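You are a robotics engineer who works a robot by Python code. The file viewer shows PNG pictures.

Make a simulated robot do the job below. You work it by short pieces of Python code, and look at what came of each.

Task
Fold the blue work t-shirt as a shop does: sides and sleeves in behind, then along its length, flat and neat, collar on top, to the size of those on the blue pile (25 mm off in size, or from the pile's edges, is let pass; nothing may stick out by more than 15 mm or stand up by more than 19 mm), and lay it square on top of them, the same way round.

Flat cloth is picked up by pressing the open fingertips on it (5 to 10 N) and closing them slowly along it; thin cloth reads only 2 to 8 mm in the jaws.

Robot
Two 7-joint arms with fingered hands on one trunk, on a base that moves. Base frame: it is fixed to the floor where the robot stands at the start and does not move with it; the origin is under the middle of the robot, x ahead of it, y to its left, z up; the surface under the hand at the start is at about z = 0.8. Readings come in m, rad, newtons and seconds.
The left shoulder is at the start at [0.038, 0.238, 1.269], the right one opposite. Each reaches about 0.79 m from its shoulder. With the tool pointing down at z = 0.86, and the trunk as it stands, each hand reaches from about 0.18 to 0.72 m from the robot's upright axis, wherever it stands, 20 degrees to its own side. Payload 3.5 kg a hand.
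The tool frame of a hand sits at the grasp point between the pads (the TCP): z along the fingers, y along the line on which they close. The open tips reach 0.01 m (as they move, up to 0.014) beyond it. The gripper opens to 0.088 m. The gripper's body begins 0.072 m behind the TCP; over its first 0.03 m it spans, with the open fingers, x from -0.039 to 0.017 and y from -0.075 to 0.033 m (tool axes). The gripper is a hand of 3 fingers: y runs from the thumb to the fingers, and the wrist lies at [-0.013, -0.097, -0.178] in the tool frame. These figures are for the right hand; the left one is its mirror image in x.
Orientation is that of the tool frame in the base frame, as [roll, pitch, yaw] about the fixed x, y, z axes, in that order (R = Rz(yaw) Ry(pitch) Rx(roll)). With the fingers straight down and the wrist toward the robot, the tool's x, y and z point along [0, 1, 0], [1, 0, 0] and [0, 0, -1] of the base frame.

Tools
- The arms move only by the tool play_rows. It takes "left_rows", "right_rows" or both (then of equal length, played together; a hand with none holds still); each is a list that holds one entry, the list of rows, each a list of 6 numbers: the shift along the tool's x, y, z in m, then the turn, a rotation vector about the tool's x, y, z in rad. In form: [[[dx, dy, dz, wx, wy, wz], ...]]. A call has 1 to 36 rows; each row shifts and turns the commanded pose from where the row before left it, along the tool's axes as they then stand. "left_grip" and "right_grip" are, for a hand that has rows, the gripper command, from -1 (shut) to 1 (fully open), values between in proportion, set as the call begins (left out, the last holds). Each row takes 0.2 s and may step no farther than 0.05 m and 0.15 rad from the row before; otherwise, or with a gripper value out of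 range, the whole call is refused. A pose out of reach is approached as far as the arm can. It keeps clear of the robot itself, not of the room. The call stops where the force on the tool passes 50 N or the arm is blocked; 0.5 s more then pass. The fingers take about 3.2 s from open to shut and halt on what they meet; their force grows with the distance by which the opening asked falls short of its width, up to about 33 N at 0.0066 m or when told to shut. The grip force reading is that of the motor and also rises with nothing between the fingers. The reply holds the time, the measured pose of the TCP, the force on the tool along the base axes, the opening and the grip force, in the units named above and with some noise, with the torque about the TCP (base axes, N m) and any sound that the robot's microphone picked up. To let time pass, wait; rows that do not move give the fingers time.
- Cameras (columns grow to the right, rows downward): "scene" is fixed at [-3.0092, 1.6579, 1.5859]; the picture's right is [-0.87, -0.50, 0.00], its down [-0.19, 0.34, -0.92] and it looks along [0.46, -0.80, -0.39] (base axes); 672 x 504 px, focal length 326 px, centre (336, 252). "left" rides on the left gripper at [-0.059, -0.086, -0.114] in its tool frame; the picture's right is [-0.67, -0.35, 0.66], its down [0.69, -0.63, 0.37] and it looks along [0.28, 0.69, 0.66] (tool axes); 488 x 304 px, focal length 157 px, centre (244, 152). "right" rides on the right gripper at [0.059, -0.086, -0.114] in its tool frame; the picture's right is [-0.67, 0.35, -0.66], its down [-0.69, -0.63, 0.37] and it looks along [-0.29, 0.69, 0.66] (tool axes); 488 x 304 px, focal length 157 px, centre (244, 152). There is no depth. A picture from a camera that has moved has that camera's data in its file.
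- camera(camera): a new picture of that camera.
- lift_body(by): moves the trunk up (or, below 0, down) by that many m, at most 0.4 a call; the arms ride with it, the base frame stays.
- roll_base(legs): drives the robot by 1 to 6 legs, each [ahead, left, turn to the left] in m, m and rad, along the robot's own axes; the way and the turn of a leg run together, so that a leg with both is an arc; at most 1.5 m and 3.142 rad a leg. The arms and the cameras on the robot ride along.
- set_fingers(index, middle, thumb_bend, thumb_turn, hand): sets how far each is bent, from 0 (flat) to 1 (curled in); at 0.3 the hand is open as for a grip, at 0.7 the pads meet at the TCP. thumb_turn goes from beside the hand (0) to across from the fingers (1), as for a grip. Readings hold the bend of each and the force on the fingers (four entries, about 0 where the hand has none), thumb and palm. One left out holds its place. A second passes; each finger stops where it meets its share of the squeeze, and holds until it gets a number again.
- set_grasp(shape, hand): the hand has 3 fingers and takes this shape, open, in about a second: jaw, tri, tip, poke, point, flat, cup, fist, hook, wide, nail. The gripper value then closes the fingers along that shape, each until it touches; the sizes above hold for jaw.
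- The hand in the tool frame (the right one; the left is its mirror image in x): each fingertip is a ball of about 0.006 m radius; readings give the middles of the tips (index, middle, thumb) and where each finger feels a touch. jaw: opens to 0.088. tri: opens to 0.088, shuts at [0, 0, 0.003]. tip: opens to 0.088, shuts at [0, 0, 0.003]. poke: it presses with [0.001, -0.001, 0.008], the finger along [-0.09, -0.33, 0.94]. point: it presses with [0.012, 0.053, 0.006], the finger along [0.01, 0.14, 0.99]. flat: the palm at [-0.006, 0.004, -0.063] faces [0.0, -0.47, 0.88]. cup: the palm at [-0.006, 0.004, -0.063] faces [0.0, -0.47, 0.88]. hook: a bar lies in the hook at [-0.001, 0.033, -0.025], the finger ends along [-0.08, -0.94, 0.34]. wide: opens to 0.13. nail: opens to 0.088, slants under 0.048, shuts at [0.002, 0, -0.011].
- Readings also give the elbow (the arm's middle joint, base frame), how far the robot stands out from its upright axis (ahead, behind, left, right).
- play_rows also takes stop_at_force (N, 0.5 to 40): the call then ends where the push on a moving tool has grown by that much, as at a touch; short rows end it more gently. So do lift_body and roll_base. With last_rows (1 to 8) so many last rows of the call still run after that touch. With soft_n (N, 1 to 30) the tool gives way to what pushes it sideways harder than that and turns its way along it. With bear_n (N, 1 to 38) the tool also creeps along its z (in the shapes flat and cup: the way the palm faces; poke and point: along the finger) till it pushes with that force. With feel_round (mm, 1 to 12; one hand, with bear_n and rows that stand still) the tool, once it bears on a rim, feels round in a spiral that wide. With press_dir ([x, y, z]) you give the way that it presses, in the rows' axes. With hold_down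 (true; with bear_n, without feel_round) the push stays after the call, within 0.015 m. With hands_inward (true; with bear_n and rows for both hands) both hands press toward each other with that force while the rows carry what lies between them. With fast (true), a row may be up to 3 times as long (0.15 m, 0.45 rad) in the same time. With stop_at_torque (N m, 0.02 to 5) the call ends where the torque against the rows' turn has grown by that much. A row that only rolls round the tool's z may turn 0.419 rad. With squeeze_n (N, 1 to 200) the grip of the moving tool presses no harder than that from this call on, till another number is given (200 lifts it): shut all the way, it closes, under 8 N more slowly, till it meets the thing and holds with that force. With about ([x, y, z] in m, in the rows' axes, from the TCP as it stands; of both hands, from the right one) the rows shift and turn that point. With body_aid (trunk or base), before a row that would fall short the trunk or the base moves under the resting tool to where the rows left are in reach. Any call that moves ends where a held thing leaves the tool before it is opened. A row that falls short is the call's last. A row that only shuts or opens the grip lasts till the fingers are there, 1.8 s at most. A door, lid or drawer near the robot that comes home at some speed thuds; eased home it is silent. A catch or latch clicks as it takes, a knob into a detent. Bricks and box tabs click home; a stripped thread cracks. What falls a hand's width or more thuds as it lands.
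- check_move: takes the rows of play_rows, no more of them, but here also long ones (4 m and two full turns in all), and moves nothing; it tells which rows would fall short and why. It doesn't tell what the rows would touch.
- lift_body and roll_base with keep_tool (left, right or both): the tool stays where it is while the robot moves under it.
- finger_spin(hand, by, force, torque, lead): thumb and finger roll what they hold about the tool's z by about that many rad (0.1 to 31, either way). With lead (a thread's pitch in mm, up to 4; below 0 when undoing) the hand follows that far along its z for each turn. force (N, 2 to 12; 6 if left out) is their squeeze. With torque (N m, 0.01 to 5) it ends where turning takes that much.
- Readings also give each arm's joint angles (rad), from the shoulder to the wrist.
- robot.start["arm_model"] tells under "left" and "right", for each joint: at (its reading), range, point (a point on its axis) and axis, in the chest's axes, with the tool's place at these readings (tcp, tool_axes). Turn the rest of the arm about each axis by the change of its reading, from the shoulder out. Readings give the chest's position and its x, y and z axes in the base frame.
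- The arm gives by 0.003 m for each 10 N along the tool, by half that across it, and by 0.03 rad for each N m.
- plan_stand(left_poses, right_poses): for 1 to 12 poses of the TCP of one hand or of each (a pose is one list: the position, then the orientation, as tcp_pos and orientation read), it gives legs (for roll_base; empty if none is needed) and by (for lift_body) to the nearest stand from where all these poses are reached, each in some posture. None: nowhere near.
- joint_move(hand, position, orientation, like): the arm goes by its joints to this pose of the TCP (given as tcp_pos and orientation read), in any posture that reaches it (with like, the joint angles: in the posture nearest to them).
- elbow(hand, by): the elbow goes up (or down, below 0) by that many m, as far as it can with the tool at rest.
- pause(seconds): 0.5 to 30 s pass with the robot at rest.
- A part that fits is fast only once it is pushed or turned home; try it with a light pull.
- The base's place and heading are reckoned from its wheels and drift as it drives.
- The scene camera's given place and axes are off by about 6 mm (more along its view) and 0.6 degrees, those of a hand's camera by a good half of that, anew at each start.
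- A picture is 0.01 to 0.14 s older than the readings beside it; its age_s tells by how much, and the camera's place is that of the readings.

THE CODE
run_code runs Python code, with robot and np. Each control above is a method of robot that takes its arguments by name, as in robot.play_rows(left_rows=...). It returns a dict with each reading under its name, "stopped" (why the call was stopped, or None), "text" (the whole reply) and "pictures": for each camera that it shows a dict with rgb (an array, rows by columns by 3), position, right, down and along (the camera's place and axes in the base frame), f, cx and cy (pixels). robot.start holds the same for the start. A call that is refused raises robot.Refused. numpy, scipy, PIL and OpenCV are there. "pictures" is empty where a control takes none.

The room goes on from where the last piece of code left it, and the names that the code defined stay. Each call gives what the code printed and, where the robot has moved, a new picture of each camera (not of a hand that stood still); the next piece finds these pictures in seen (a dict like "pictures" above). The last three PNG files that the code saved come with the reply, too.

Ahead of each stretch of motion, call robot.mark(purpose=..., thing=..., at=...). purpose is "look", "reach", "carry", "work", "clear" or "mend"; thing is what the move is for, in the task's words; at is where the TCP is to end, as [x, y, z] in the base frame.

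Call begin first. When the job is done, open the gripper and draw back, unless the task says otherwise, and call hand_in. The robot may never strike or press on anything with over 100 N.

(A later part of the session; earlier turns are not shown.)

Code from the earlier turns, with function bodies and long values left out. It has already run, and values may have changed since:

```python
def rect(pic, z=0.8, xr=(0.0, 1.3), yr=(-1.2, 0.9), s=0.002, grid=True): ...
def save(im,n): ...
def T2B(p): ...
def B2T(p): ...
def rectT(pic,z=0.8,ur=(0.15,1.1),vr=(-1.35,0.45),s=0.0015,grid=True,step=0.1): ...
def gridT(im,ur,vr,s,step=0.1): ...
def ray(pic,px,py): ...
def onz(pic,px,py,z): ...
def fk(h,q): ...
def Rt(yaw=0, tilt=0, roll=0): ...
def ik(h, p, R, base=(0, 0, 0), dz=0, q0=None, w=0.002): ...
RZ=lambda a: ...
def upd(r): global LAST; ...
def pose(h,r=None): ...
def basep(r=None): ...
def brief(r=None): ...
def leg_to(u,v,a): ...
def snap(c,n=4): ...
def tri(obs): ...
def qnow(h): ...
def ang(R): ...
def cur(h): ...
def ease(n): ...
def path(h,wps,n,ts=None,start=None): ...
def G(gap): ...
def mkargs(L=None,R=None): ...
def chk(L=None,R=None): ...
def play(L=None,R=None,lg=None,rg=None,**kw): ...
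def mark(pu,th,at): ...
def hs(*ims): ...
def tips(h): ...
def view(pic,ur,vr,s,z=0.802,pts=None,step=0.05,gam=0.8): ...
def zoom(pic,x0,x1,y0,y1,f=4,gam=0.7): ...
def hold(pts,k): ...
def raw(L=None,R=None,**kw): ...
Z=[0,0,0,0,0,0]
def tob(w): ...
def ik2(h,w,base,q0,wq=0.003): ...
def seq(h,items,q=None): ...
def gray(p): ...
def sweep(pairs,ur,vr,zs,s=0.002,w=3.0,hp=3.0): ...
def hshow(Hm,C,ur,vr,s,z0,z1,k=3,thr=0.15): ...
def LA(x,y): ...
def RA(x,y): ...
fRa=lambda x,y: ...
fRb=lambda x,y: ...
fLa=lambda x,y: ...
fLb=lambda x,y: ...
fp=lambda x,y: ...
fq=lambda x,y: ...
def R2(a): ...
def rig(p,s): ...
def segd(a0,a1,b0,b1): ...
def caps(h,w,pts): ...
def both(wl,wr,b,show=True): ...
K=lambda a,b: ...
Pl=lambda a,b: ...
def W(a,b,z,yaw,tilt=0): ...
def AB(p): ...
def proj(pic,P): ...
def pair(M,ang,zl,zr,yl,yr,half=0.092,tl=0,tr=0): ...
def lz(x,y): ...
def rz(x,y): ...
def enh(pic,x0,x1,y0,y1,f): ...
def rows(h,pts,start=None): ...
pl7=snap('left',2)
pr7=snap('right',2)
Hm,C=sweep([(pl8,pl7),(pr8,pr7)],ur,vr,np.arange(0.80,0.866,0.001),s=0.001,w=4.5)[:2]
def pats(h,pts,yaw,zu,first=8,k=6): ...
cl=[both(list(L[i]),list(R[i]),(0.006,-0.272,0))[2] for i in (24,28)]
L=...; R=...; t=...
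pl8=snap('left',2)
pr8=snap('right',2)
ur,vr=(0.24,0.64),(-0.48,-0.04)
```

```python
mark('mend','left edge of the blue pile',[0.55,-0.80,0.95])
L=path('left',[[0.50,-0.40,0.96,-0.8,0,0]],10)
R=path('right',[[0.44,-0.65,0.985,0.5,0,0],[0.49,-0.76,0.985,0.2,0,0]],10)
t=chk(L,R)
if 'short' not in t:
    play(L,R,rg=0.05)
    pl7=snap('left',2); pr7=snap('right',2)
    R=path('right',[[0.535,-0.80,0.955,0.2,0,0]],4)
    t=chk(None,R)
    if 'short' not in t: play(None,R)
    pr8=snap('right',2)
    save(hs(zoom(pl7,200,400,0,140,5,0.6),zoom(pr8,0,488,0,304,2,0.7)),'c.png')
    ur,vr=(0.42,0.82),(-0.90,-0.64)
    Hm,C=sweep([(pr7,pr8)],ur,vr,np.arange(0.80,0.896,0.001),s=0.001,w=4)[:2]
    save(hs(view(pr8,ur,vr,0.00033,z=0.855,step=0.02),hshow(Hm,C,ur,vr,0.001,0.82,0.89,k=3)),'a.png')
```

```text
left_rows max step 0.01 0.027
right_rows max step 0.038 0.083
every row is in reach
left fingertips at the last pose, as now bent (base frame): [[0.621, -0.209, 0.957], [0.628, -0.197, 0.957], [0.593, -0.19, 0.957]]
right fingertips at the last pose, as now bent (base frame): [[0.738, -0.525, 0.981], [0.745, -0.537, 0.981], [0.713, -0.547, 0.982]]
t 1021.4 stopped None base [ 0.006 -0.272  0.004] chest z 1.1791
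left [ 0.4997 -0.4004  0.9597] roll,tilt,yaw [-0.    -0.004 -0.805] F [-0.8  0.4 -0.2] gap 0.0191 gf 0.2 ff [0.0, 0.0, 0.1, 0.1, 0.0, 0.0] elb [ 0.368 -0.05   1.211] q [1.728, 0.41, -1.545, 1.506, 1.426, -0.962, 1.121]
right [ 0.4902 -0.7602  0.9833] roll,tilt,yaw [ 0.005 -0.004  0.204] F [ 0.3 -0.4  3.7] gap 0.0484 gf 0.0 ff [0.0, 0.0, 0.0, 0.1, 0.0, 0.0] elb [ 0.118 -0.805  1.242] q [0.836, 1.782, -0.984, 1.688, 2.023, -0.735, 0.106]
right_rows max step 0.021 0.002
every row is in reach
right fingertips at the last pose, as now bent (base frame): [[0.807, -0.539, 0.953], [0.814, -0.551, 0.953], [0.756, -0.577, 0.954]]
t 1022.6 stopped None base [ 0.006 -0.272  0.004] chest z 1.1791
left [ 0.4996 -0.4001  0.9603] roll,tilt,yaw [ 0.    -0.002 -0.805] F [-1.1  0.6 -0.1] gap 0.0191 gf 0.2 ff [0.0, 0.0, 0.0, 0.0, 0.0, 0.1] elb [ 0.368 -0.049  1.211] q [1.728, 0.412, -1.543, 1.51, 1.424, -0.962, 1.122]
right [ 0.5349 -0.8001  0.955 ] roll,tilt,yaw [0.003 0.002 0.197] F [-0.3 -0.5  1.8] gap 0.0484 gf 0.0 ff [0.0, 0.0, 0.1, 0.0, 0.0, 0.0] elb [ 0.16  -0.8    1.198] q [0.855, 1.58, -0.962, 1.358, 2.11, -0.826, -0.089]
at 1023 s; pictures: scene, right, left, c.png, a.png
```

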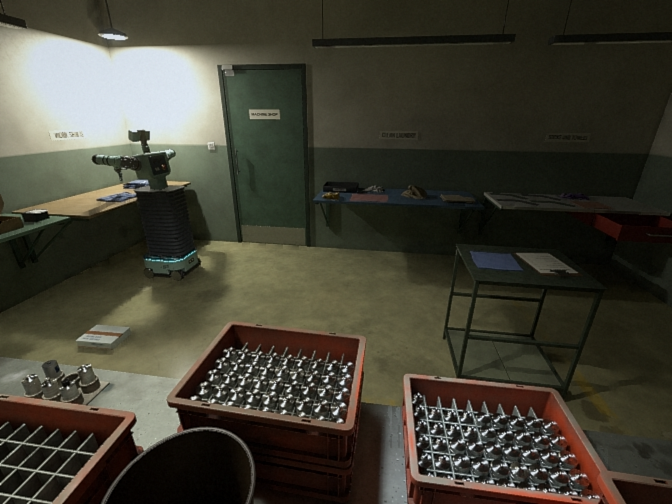

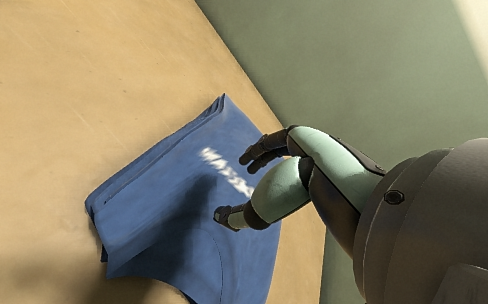

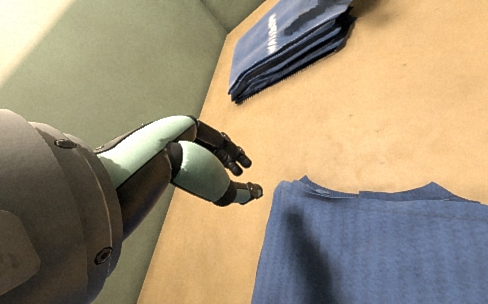

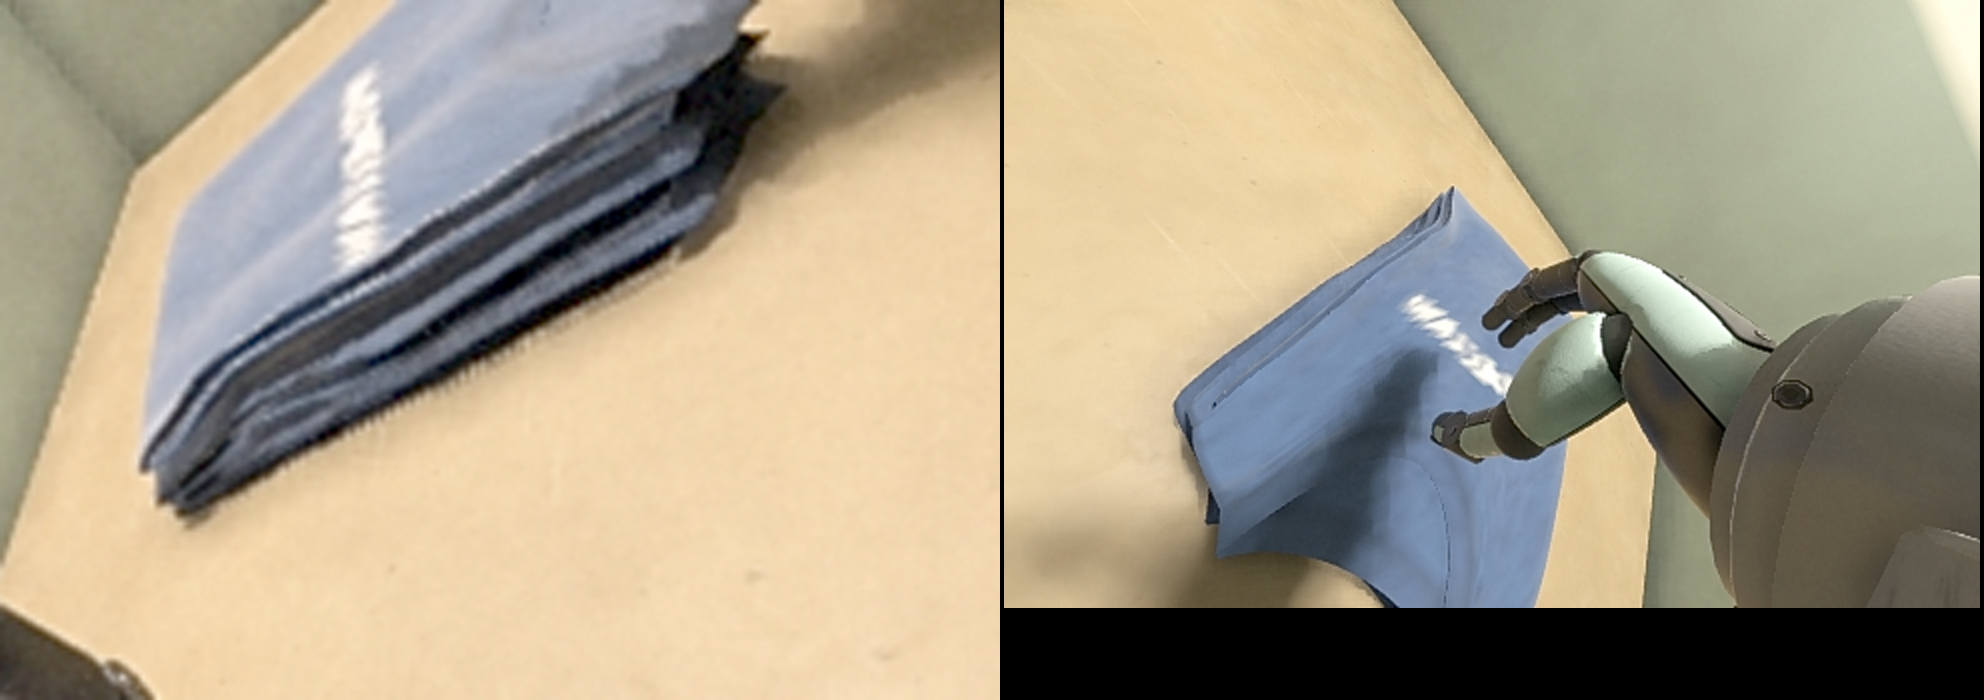

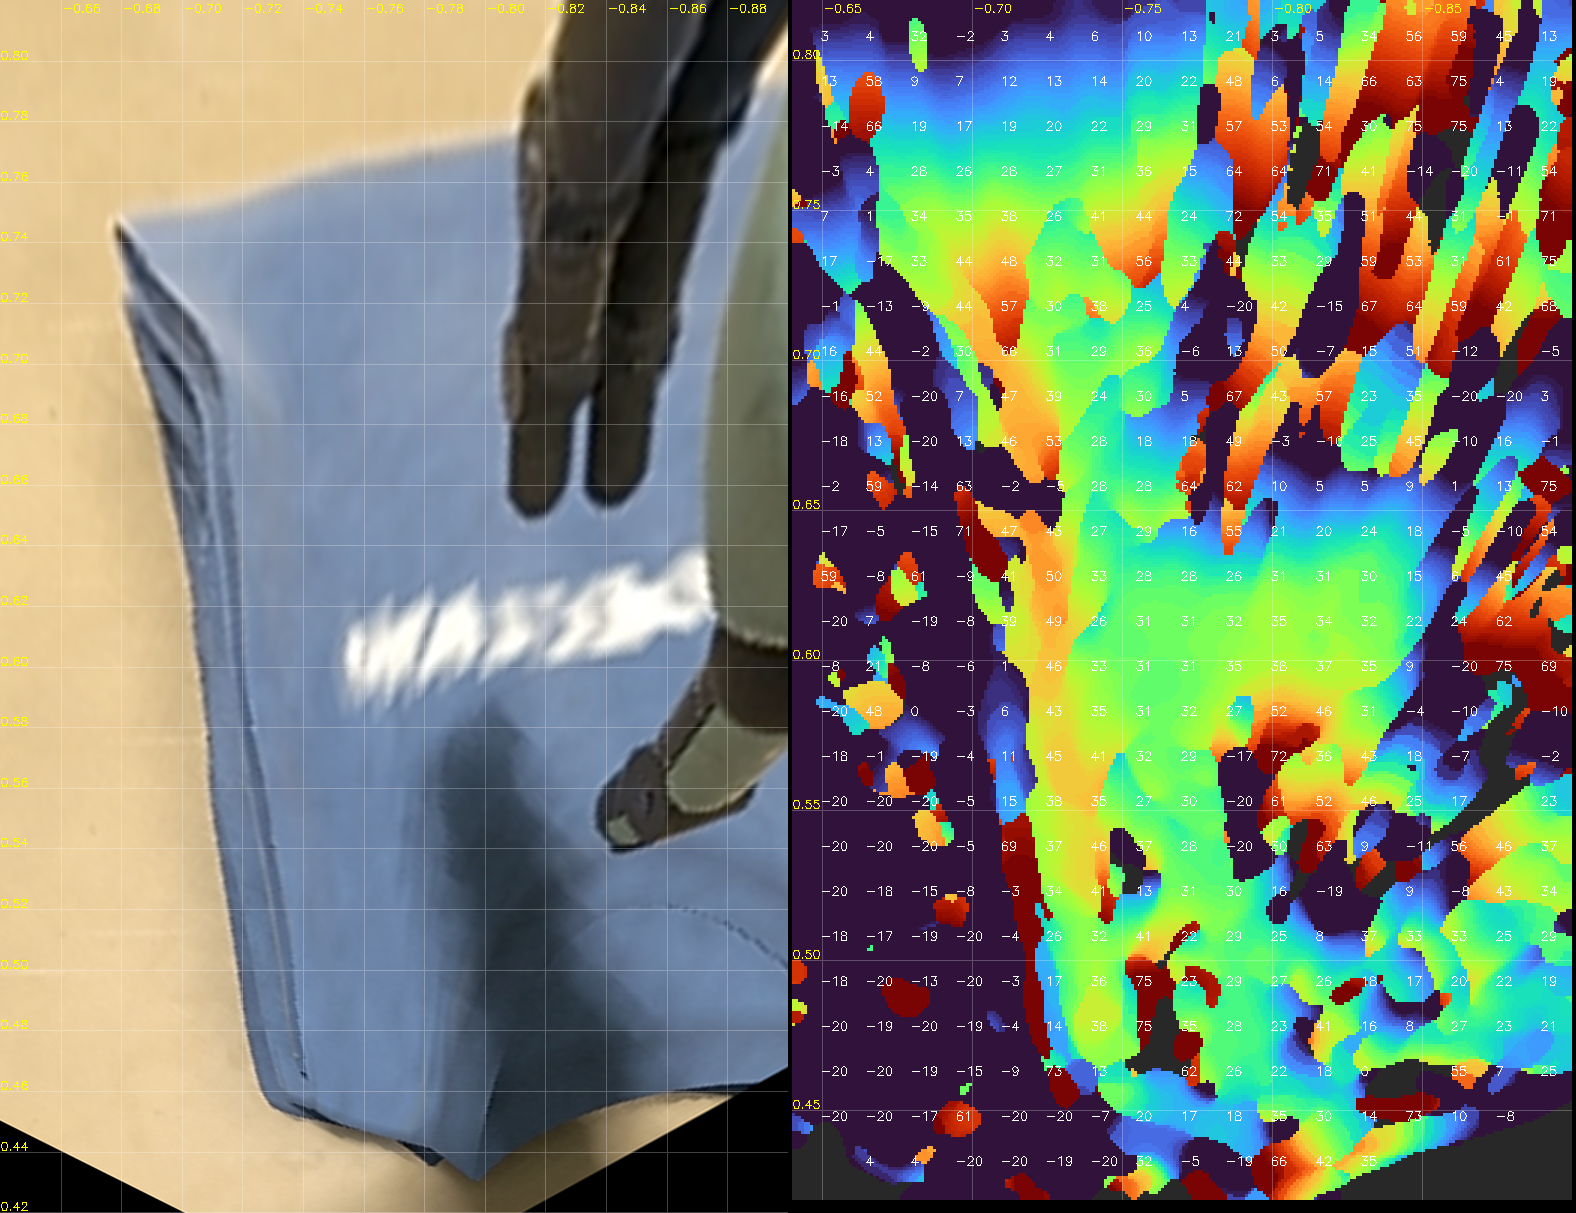

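```python
print(AB(np.array([0.69,-0.712])),AB(np.array([0.58,-0.722])),AB(np.array([0.745,-0.68])),AB(np.array([0.47,-0.74])))
mark('mend','left edge of the blue pile',W(0.45,-0.785,0.857,0.16,0)[:3])
R=path('right',[W(0.53,-0.86,0.905,0.16,0.03),W(0.55,-0.848,0.867,0.16,0.03),W(0.55,-0.825,0.8625,0.16,0.03),W(0.55,-0.80,0.8585,0.16,0.03),W(0.55,-0.785,0.857,0.16,0.03),W(0.545,-0.78,0.885,0.16,0.03),W(0.49,-0.83,0.905,0.16,0.0)],22)
t=chk(None,R)
if 'short' not in t:
    play(None,R,rg=0.06)
    pl7=snap('left',2); pr7=snap('right',2)
    save(hs(zoom(pl7,200,400,0,140,5,0.6),zoom(pr7,0,488,0,304,2,0.7)),'c.png')
```

```text
[ 0.56586852 -0.81414791] [ 0.45569836 -0.80624004] [ 0.62531691 -0.79145673] [ 0.34423536 -0.80622703]
right_rows max step 0.026 0.007
right hand would fall short: row 11 (row 11: the arm is stretched; short by 0.007 m and 0.0 rad; another posture of the arm reaches the last pose; with body_aid the robot looks for a place from which the rows are in reach)
right fingertips at the last pose, as now bent (base frame): [[0.864, -0.455, 0.903], [0.871, -0.467, 0.903], [0.812, -0.49, 0.904]]
at 1023 s; pictures: scene
```

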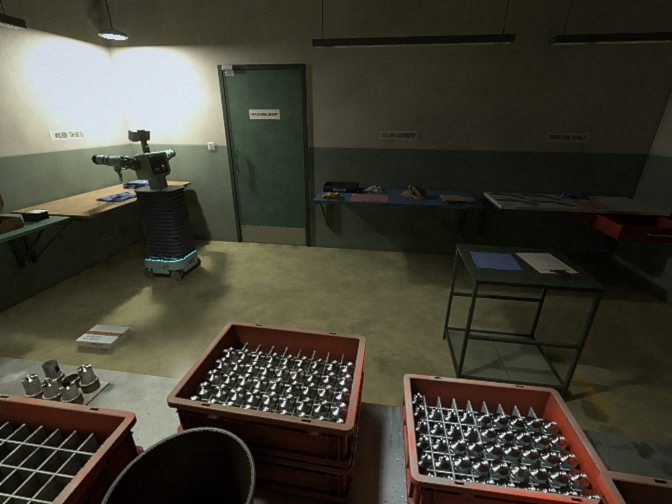

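```python
yw=-0.15
R=path('right',[W(0.52,-0.86,0.905,0.0,0.05),W(0.545,-0.85,0.868,yw,0.08),W(0.545,-0.825,0.8635,yw,0.08),W(0.545,-0.80,0.8595,yw,0.08),W(0.545,-0.783,0.858,yw,0.08),W(0.54,-0.778,0.885,yw,0.08),W(0.49,-0.83,0.905,0.0,0.03)],22)
t=chk(None,R)
if 'short' not in t:
    play(None,R,rg=0.05)
    pl7=snap('left',2); pr7=snap('right',2)
    save(hs(zoom(pl7,200,400,0,140,5,0.6),zoom(pr7,0,488,0,304,2,0.7)),'c.png')
```

```text
right_rows max step 0.026 0.074
every row is in reach
right fingertips at the last pose, as now bent (base frame): [[0.867, -0.459, 0.904], [0.872, -0.472, 0.904], [0.81, -0.486, 0.903]]
t 1027.4 stopped None base [ 0.006 -0.272  0.004] chest z 1.1793
left [ 0.4995 -0.4003  0.9603] roll,tilt,yaw [ 0.    -0.002 -0.805] F [-0.7  0.9  0.3] gap 0.0191 gf 0.0 ff [0.0, 0.0, 0.1, 0.1, 0.1, 0.0] elb [ 0.368 -0.05   1.212] q [1.728, 0.412, -1.543, 1.51, 1.424, -0.962, 1.124]
right [ 0.6178 -0.7408  0.9061] roll,tilt,yaw [-0.007  0.034  0.   ] F [ 0.6 -0.6 -0.9] gap 0.0484 gf 0.0 ff [0.1, 0.0, 0.0, 0.1, 0.0, 0.0] elb [ 0.236 -0.762  1.166] q [1.11, 1.3, -1.241, 1.213, 1.656, -0.7, 0.431]
at 1027 s; pictures: scene, right, c.png
```

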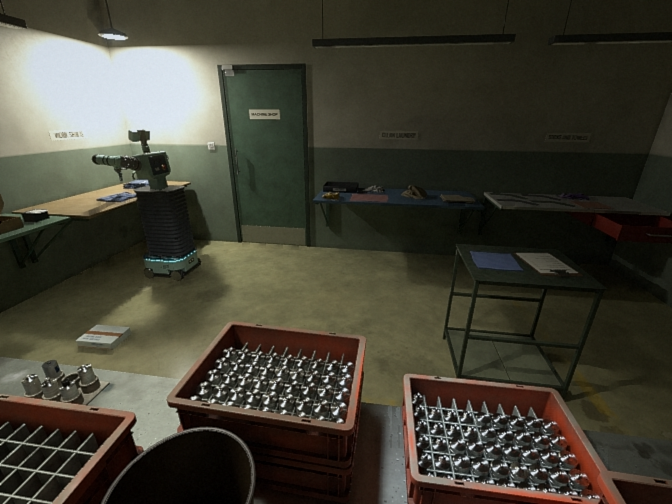

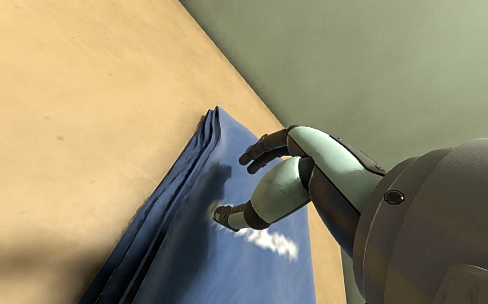

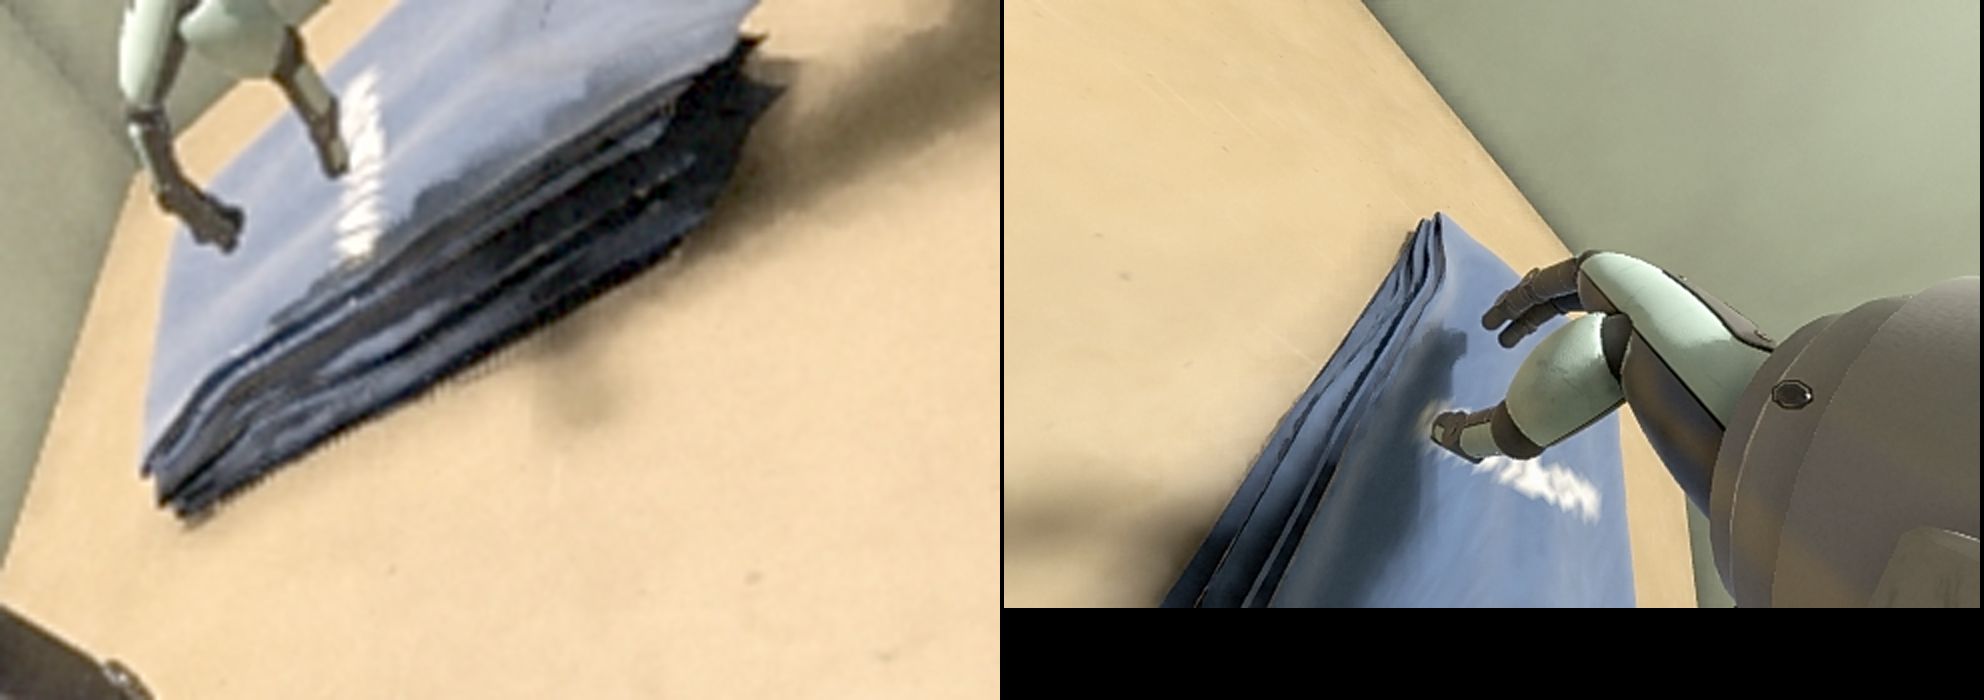

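```python
pl7=snap('left',5); pr7=snap('right',5)
save(hs(zoom(pr7,70,250,90,304,4.6,0.45),zoom(pl7,220,370,0,110,7,0.45)),'c.png')
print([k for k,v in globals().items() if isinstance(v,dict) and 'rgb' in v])
```

```text
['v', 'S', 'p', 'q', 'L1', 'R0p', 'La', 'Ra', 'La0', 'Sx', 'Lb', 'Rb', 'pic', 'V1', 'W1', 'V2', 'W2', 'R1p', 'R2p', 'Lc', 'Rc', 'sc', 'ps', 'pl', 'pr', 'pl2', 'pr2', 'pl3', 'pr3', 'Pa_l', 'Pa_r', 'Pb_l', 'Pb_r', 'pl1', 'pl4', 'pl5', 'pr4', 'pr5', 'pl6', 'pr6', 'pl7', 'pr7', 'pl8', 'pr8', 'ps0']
at 1027 s; pictures: c.png
```

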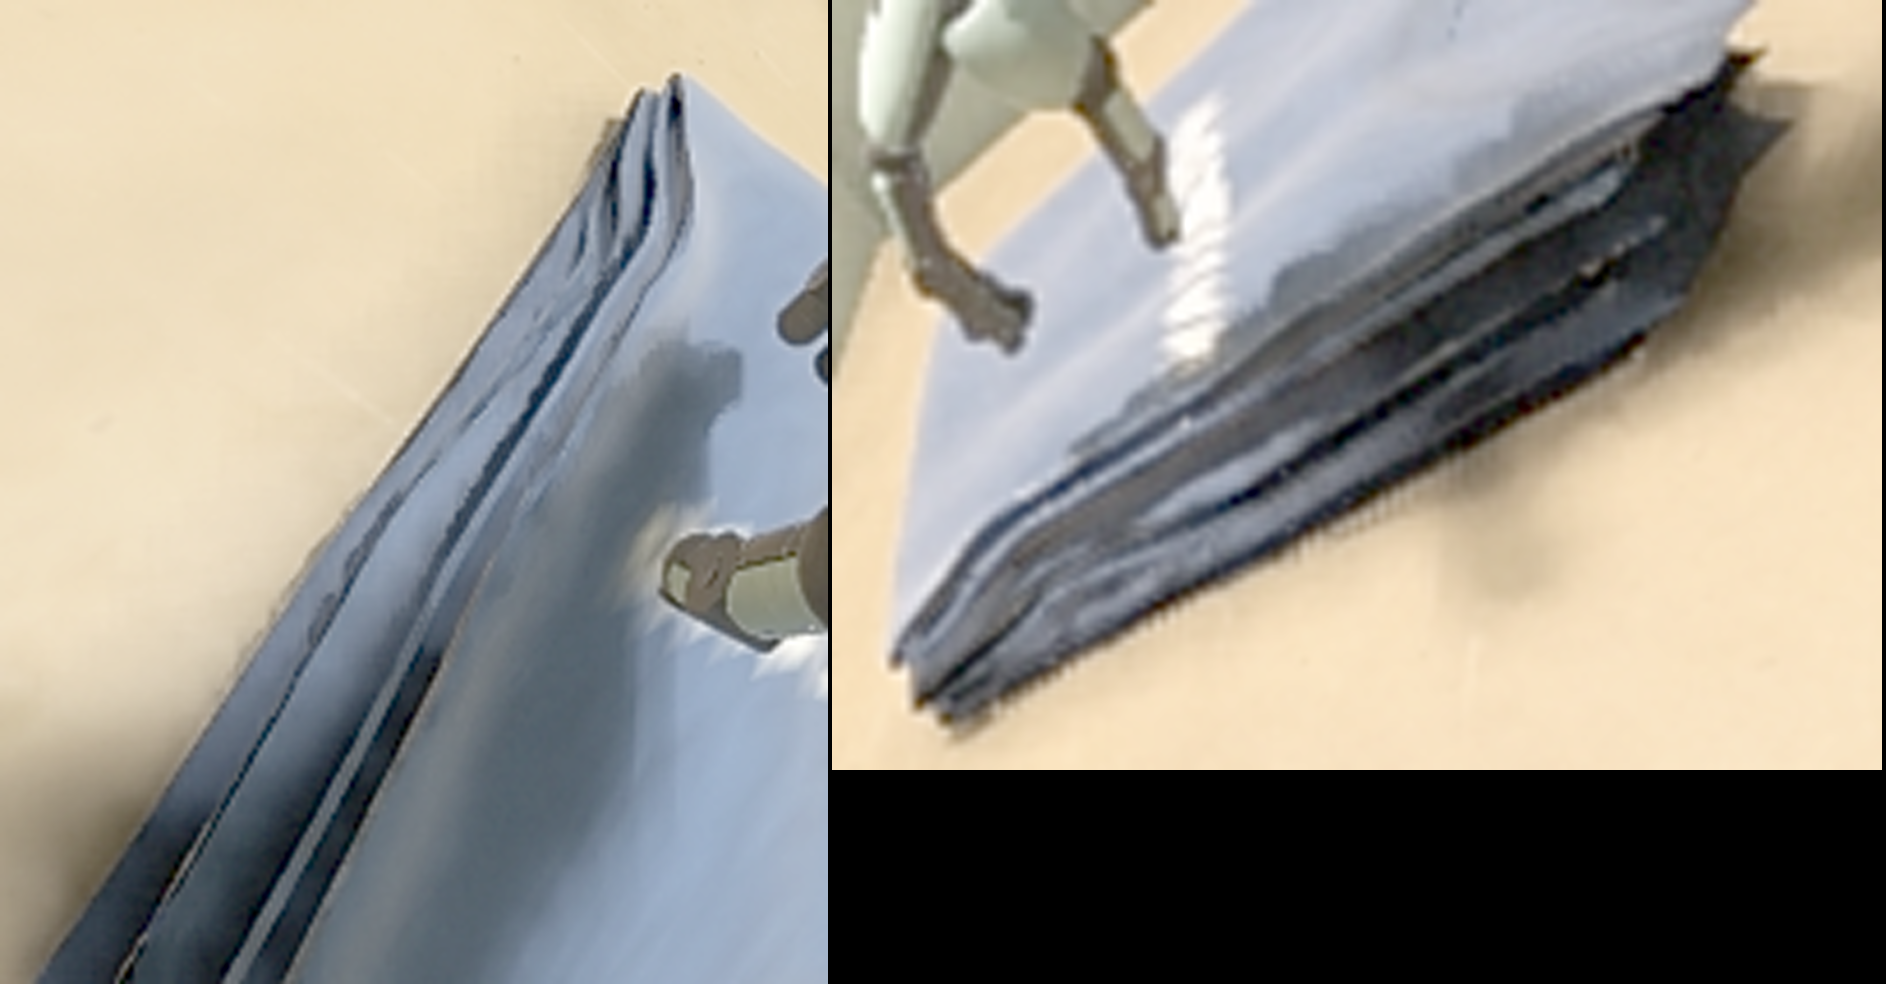

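```python
yw=0.05
R=path('right',[W(0.53,-0.826,0.895,yw,0.06),W(0.545,-0.824,0.868,yw,0.08),W(0.545,-0.818,0.852,yw,0.08)],7)
t=chk(None,R)
if 'short' not in t:
    play(None,R,rg=0.05)
    raw(None,[[0,0,.002,0,0,0]]*2+[Z]*4,bear_n=5)
    pl8=snap('left',2); pr8=snap('right',2)
    c=cur('right'); a,b=AB(c[:2]); print(a,b,c[2])
    R=path('right',[W(0.545,b+0.010,c[2],yw,0.08),W(0.54,b+0.012,0.88,yw,0.08),W(0.49,-0.83,0.905,0.0,0.03)],11)
    t=chk(None,R)
    if 'short' not in t: play(None,R)
    pl7=snap('left',3); pr7=snap('right',3)
    save(hs(zoom(pr8,70,250,90,304,4.6,0.45),zoom(pl8,220,370,0,110,7,0.45)),'b.png')
    save(hs(zoom(pr7,70,250,90,304,4.6,0.45),zoom(pl7,220,370,0,110,7,0.45)),'c.png')
```

```text
right_rows max step 0.018 0.021
every row is in reach
right fingertips at the last pose, as now bent (base frame): [[0.908, -0.419, 0.852], [0.913, -0.431, 0.852], [0.852, -0.448, 0.848]]
t 1029.9 stopped None base [ 0.006 -0.272  0.004] chest z 1.1793
left [ 0.4995 -0.4002  0.9603] roll,tilt,yaw [ 0.    -0.002 -0.805] F [-1.1  0.7  0.8] gap 0.0191 gf 0.0 ff [0.0, 0.0, 0.0, 0.0, 0.1, 0.1] elb [ 0.368 -0.05   1.212] q [1.73, 0.41, -1.545, 1.51, 1.424, -0.963, 1.124]
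right [ 0.6701 -0.7185  0.8523] roll,tilt,yaw [0.003 0.077 0.053] F [ 0.4 -0.7  3.8] gap 0.0513 gf 0.1 ff [0.0, 0.0, 0.0, 0.1, 0.0, 0.0] elb [ 0.284 -0.708  1.111] q [1.084, 0.997, -1.147, 0.803, 1.77, -0.634, 0.073]
t 1031.5 stopped None base [ 0.006 -0.272  0.004] chest z 1.1793
left [ 0.4995 -0.4001  0.9603] roll,tilt,yaw [ 0.    -0.002 -0.805] F [-1.   0.8  0.8] gap 0.0191 gf 0.2 ff [0.0, 0.0, 0.1, 0.0, 0.1, 0.0] elb [ 0.368 -0.05   1.212] q [1.73, 0.41, -1.545, 1.51, 1.424, -0.963, 1.124]
right [ 0.6706 -0.7185  0.8483] roll,tilt,yaw [0.003 0.077 0.051] F [ 1.7 -1.   4.3] gap 0.0487 gf 0.1 ff [0.0, 0.0, 0.1, 0.0, 0.1, 0.1] elb [ 0.285 -0.705  1.108] q [1.08, 0.984, -1.14, 0.784, 1.777, -0.63, 0.056]
0.5456781883552257 -0.8174576531866092 0.8483
right_rows max step 0.016 0.015
every row is in reach
right fingertips at the last pose, as now bent (base frame): [[0.866, -0.459, 0.903], [0.871, -0.472, 0.903], [0.809, -0.485, 0.902]]
t 1034.2 stopped None base [ 0.006 -0.272  0.004] chest z 1.1793
left [ 0.4996 -0.4001  0.9602] roll,tilt,yaw [ 0.    -0.002 -0.805] F [-1.   0.8  0.7] gap 0.0191 gf 0.0 ff [0.0, 0.1, 0.0, 0.0, 0.0, 0.1] elb [ 0.368 -0.05   1.212] q [1.728, 0.412, -1.543, 1.51, 1.424, -0.962, 1.122]
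right [ 0.617  -0.7396  0.9048] roll,tilt,yaw [ 0.005  0.033 -0.003] F [ 0.3 -1.5  3. ] gap 0.051 gf 0.1 ff [0.1, 0.0, 0.0, 0.0, 0.0, 0.1] elb [ 0.235 -0.762  1.162] q [1.082, 1.297, -1.197, 1.215, 1.655, -0.712, 0.429]
at 1034 s; pictures: scene, b.png, c.png
```

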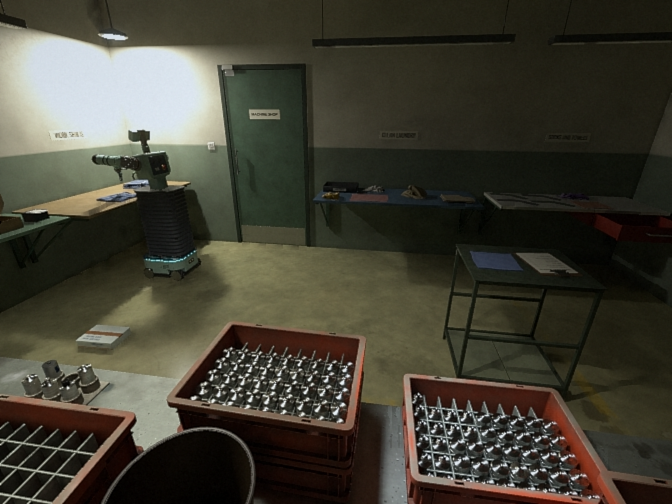

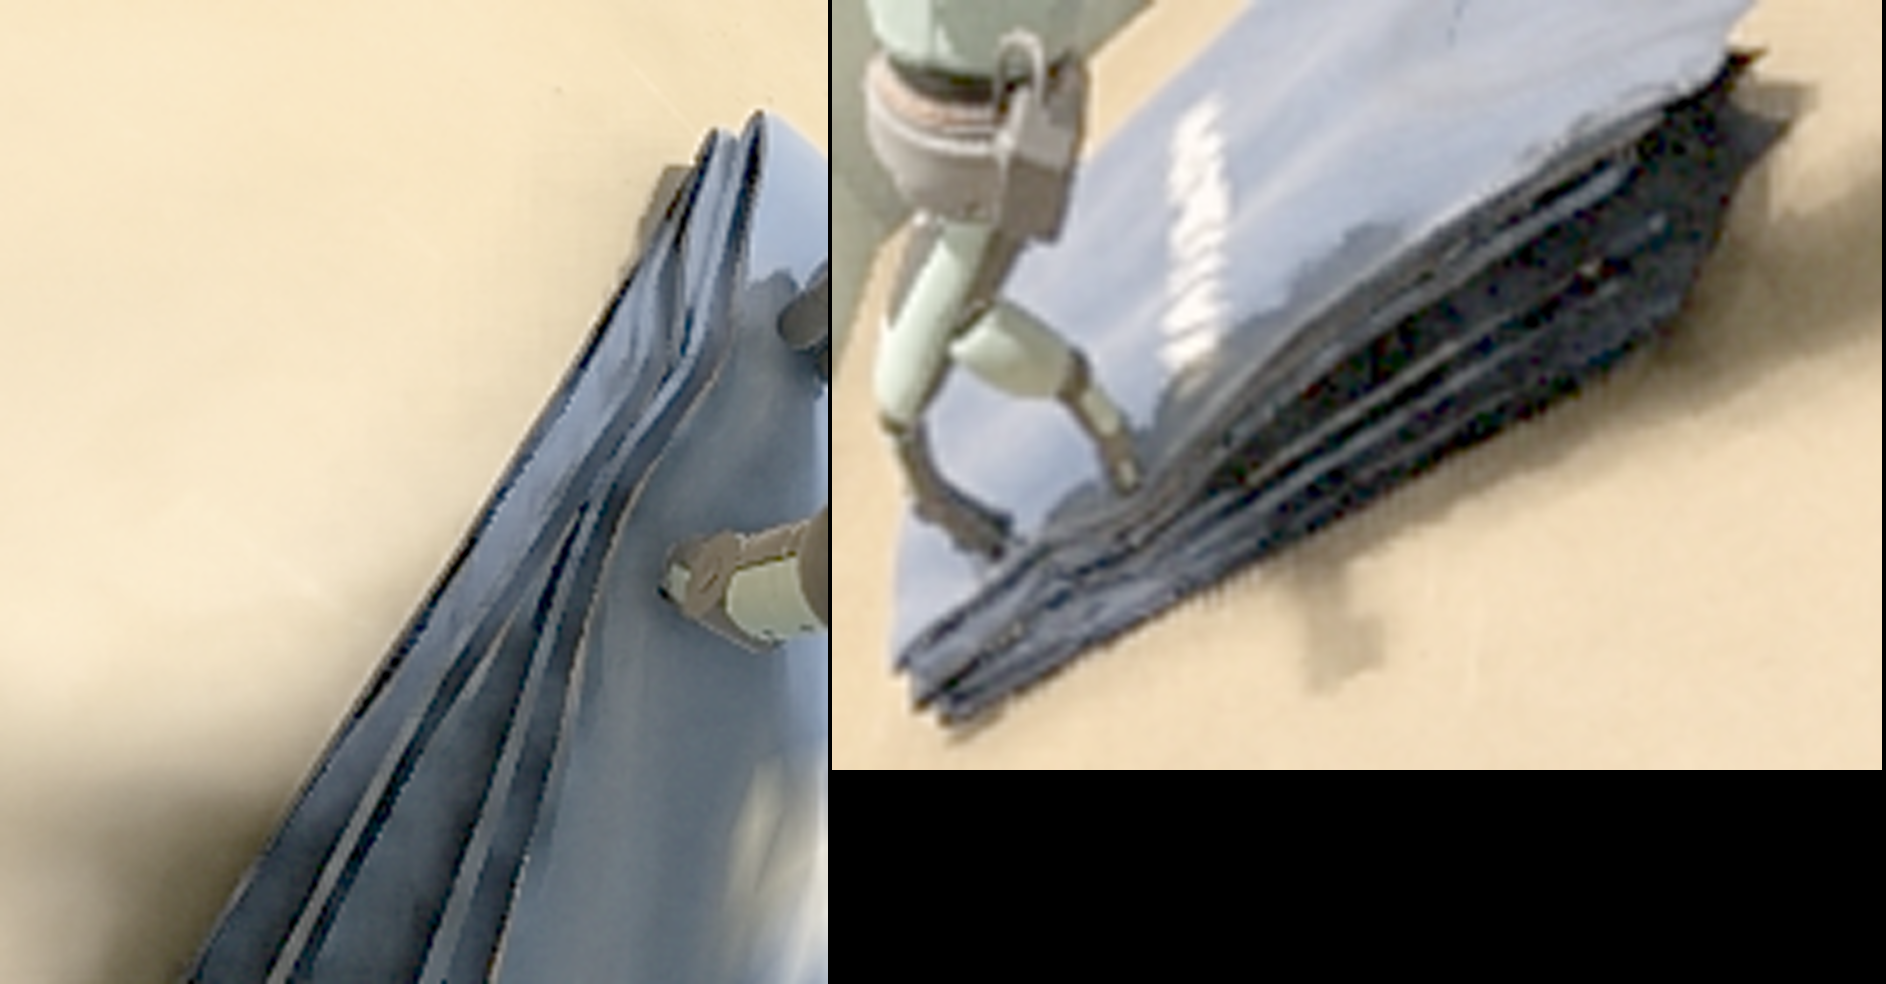

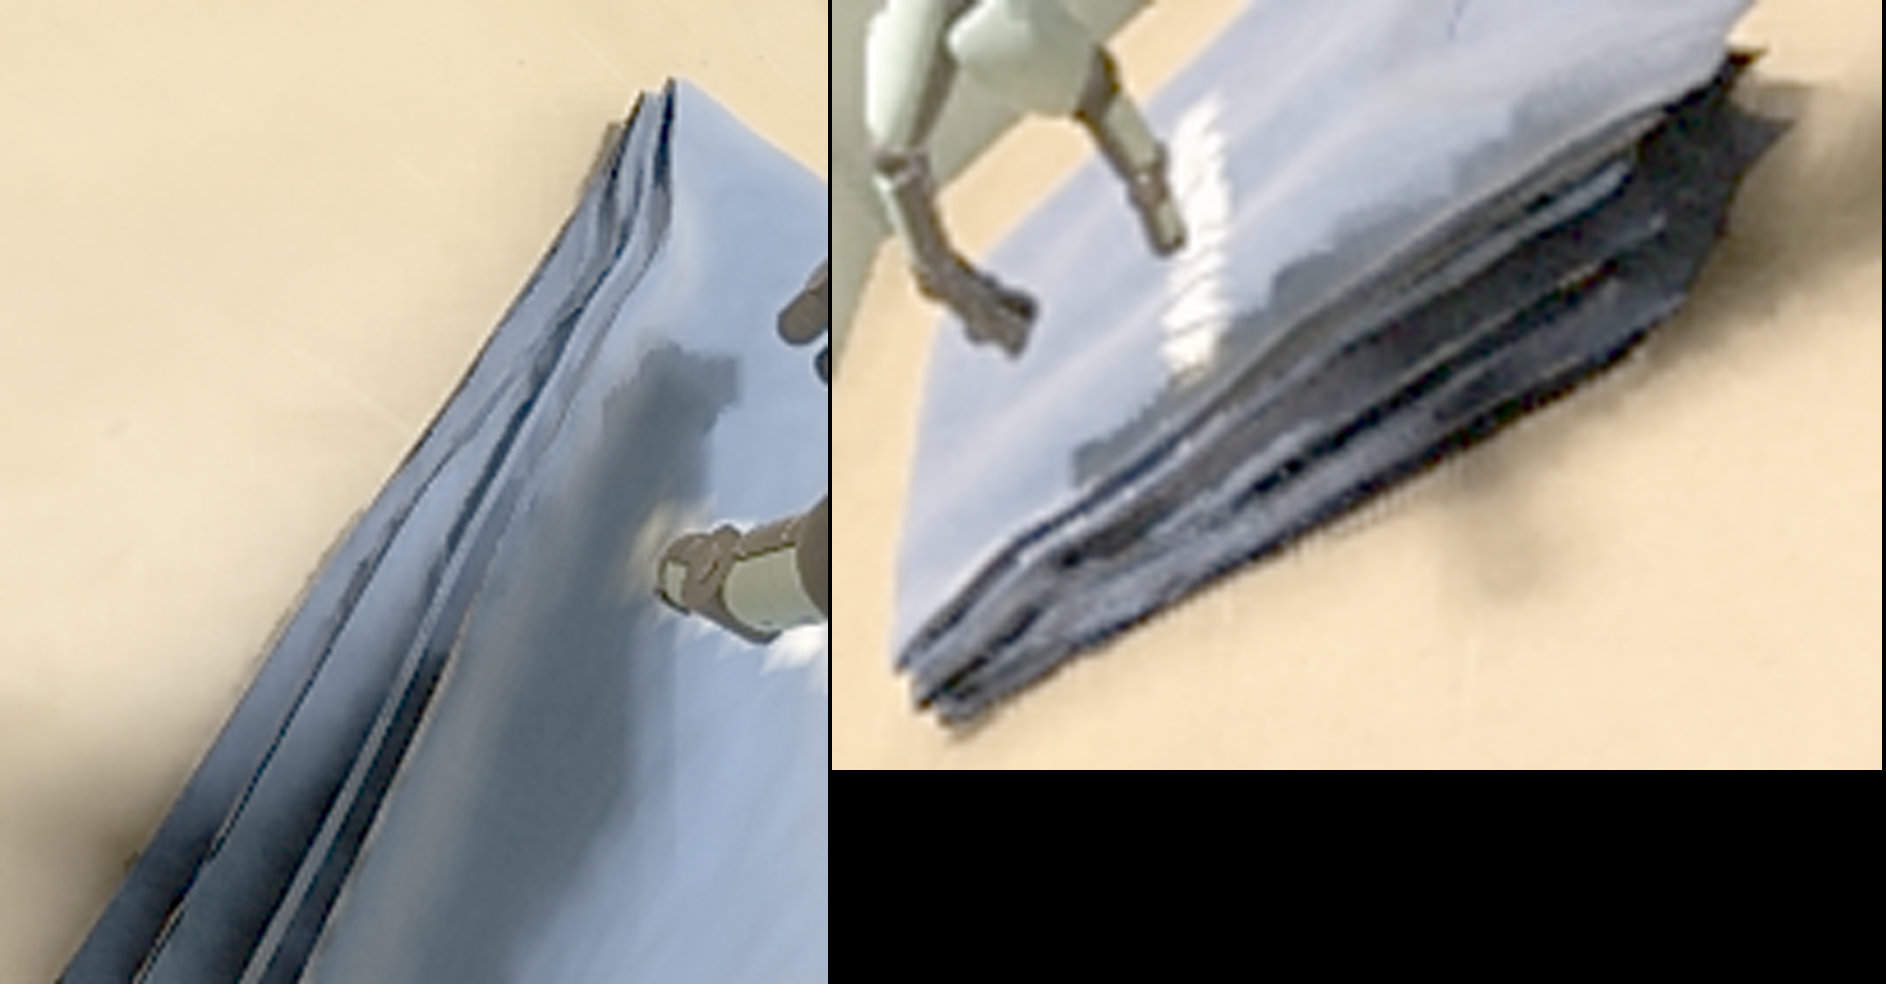

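```python
yw=0.16
R=path('right',[W(0.468,-0.824,0.872,yw,0.0),W(0.468,-0.820,0.850,yw,0.0)],5)
play(None,R,rg=0.05)
raw(None,[[0,0,.002,0,0,0]]*2+[Z]*3,bear_n=5.5)
c=cur('right'); a,b=AB(c[:2]); print(a,b,c[2])
R=path('right',[W(0.468,b+0.014,c[2],yw,0.0),W(0.462,b+0.014,0.875,yw,0.0),W(0.41,-0.822,0.878,yw,0.0),W(0.40,-0.822,0.851,yw,0.0)],14)
t=chk(None,R)
if 'short' not in t:
    play(None,R)
    raw(None,[[0,0,.002,0,0,0]]*1+[Z]*3,bear_n=5.5)
    c=cur('right'); a,b=AB(c[:2]); print(a,b,c[2])
    R=path('right',[W(0.40,b+0.010,c[2],yw,0.0),W(0.40,b+0.010,0.88,yw,0.0),[0.535,-0.80,0.955,0.2,0,0]],11)
    play(None,R)
    pr8=snap('right',3); pl7=snap('left',3)
    R=path('right',[[0.49,-0.76,0.985,0.2,0,0]],4)
    play(None,R)
    pr7=snap('right',3)
    save(zoom(pl7,220,370,0,110,7,0.45),'c.png')
    ur,vr=(0.42,0.82),(-0.90,-0.64)
    Hm,C=sweep([(pr7,pr8)],ur,vr,np.arange(0.80,0.896,0.001),s=0.001,w=4)[:2]
    save(hs(view(pr8,ur,vr,0.00033,z=0.855,step=0.02),hshow(Hm,C,ur,vr,0.001,0.82,0.89,k=3)),'a.png')
```

```text
t 1036.4 stopped None base [ 0.006 -0.272  0.004] chest z 1.1793
left [ 0.4994 -0.4002  0.9603] roll,tilt,yaw [ 0.    -0.002 -0.805] F [-0.9  0.7  0.6] gap 0.0191 gf 0.0 ff [0.0, 0.0, 0.0, 0.1, 0.0, 0.2] elb [ 0.368 -0.05   1.212] q [1.728, 0.41, -1.543, 1.51, 1.424, -0.962, 1.122]
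right [ 0.5953 -0.7344  0.85  ] roll,tilt,yaw [-0.003 -0.     0.161] F [ 1.  -0.5  2.7] gap 0.0502 gf 0.1 ff [0.0, 0.0, 0.0, 0.0, 0.0, 0.0] elb [ 0.23  -0.761  1.132] q [0.955, 1.243, -1.14, 1.164, 1.789, -0.653, 0.087]
t 1037.9 stopped None base [ 0.006 -0.272  0.004] chest z 1.1793
left [ 0.4994 -0.4001  0.9603] roll,tilt,yaw [ 0.    -0.002 -0.805] F [-1.   0.8  0.7] gap 0.0191 gf 0.1 ff [0.0, 0.1, 0.0, 0.1, 0.0, 0.0] elb [ 0.368 -0.05   1.211] q [1.728, 0.41, -1.543, 1.508, 1.426, -0.962, 1.122]
right [ 0.5947 -0.7347  0.8456] roll,tilt,yaw [-0.003 -0.     0.161] F [-0.2 -0.5  4.2] gap 0.049 gf 0.0 ff [0.0, 0.0, 0.0, 0.0, 0.1, 0.0] elb [ 0.229 -0.761  1.13 ] q [0.948, 1.236, -1.138, 1.157, 1.787, -0.644, 0.079]
0.4681267294881018 -0.8211807201455557 0.8456
right_rows max step 0.016 0.002
every row is in reach
right fingertips at the last pose, as now bent (base frame): [[0.781, -0.492, 0.846], [0.788, -0.504, 0.847], [0.73, -0.527, 0.848]]
t 1041.1 stopped None base [ 0.006 -0.272  0.004] chest z 1.1793
left [ 0.4995 -0.4     0.9604] roll,tilt,yaw [ 0.    -0.002 -0.805] F [-0.9  0.7  0.7] gap 0.0191 gf 0.1 ff [0.0, 0.1, 0.1, 0.1, 0.1, 0.0] elb [ 0.368 -0.05   1.211] q [1.728, 0.41, -1.543, 1.508, 1.426, -0.962, 1.122]
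right [ 0.5276 -0.746   0.8509] roll,tilt,yaw [-0.003 -0.     0.161] F [ 0.5 -2.   4.5] gap 0.0505 gf 0.0 ff [0.0, 0.0, 0.0, 0.0, 0.0, 0.0] elb [ 0.175 -0.793  1.162] q [0.82, 1.461, -1.147, 1.471, 1.67, -0.52, 0.216]
t 1042.1 stopped None base [ 0.006 -0.272  0.004] chest z 1.1793
left [ 0.4994 -0.4001  0.9603] roll,tilt,yaw [ 0.    -0.002 -0.805] F [-0.9  0.7  0.7] gap 0.0191 gf 0.0 ff [0.0, 0.1, 0.0, 0.0, 0.1, 0.0] elb [ 0.368 -0.05   1.211] q [1.728, 0.41, -1.543, 1.508, 1.426, -0.962, 1.121]
right [ 0.5274 -0.7464  0.8492] roll,tilt,yaw [-0.003 -0.     0.161] F [ 0.4 -1.5  4.8] gap 0.0513 gf 0.0 ff [0.0, 0.1, 0.0, 0.0, 0.0, 0.1] elb [ 0.176 -0.793  1.161] q [0.819, 1.457, -1.147, 1.468, 1.669, -0.518, 0.213]
0.3998544357455769 -0.8218318016568756 0.8492
t 1044.8 stopped None base [ 0.006 -0.272  0.004] chest z 1.1793
left [ 0.4996 -0.4001  0.9602] roll,tilt,yaw [ 0.    -0.002 -0.805] F [-0.8  0.7  0.7] gap 0.0191 gf 0.1 ff [0.1, 0.0, 0.2, 0.0, 0.1, 0.1] elb [ 0.368 -0.049  1.211] q [1.728, 0.412, -1.543, 1.51, 1.426, -0.962, 1.122]
right [ 0.5347 -0.8001  0.954 ] roll,tilt,yaw [0.005 0.002 0.199] F [1.2 3.1 1.1] gap 0.0508 gf 0.1 ff [0.0, 0.0, 0.1, 0.0, 0.1, 0.0] elb [ 0.16  -0.799  1.199] q [0.876, 1.581, -0.993, 1.354, 2.126, -0.815, -0.105]
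t 1046.2 stopped None base [ 0.006 -0.272  0.004] chest z 1.1792
left [ 0.4996 -0.4004  0.9601] roll,tilt,yaw [ 0.    -0.002 -0.805] F [-0.7  0.3  0.8] gap 0.0191 gf 0.0 ff [0.0, 0.0, 0.0, 0.1, 0.0, 0.0] elb [ 0.368 -0.05   1.211] q [1.728, 0.41, -1.543, 1.508, 1.426, -0.962, 1.121]
right [ 0.4894 -0.7601  0.9846] roll,tilt,yaw [-0.005  0.002  0.197] F [ 1.3 -1.   1.6] gap 0.0508 gf 0.1 ff [0.0, 0.0, 0.1, 0.1, 0.1, 0.0] elb [ 0.117 -0.804  1.245] q [0.85, 1.791, -1.002, 1.703, 1.995, -0.721, 0.129]
at 1046 s; pictures: scene, right, c.png, a.png
```

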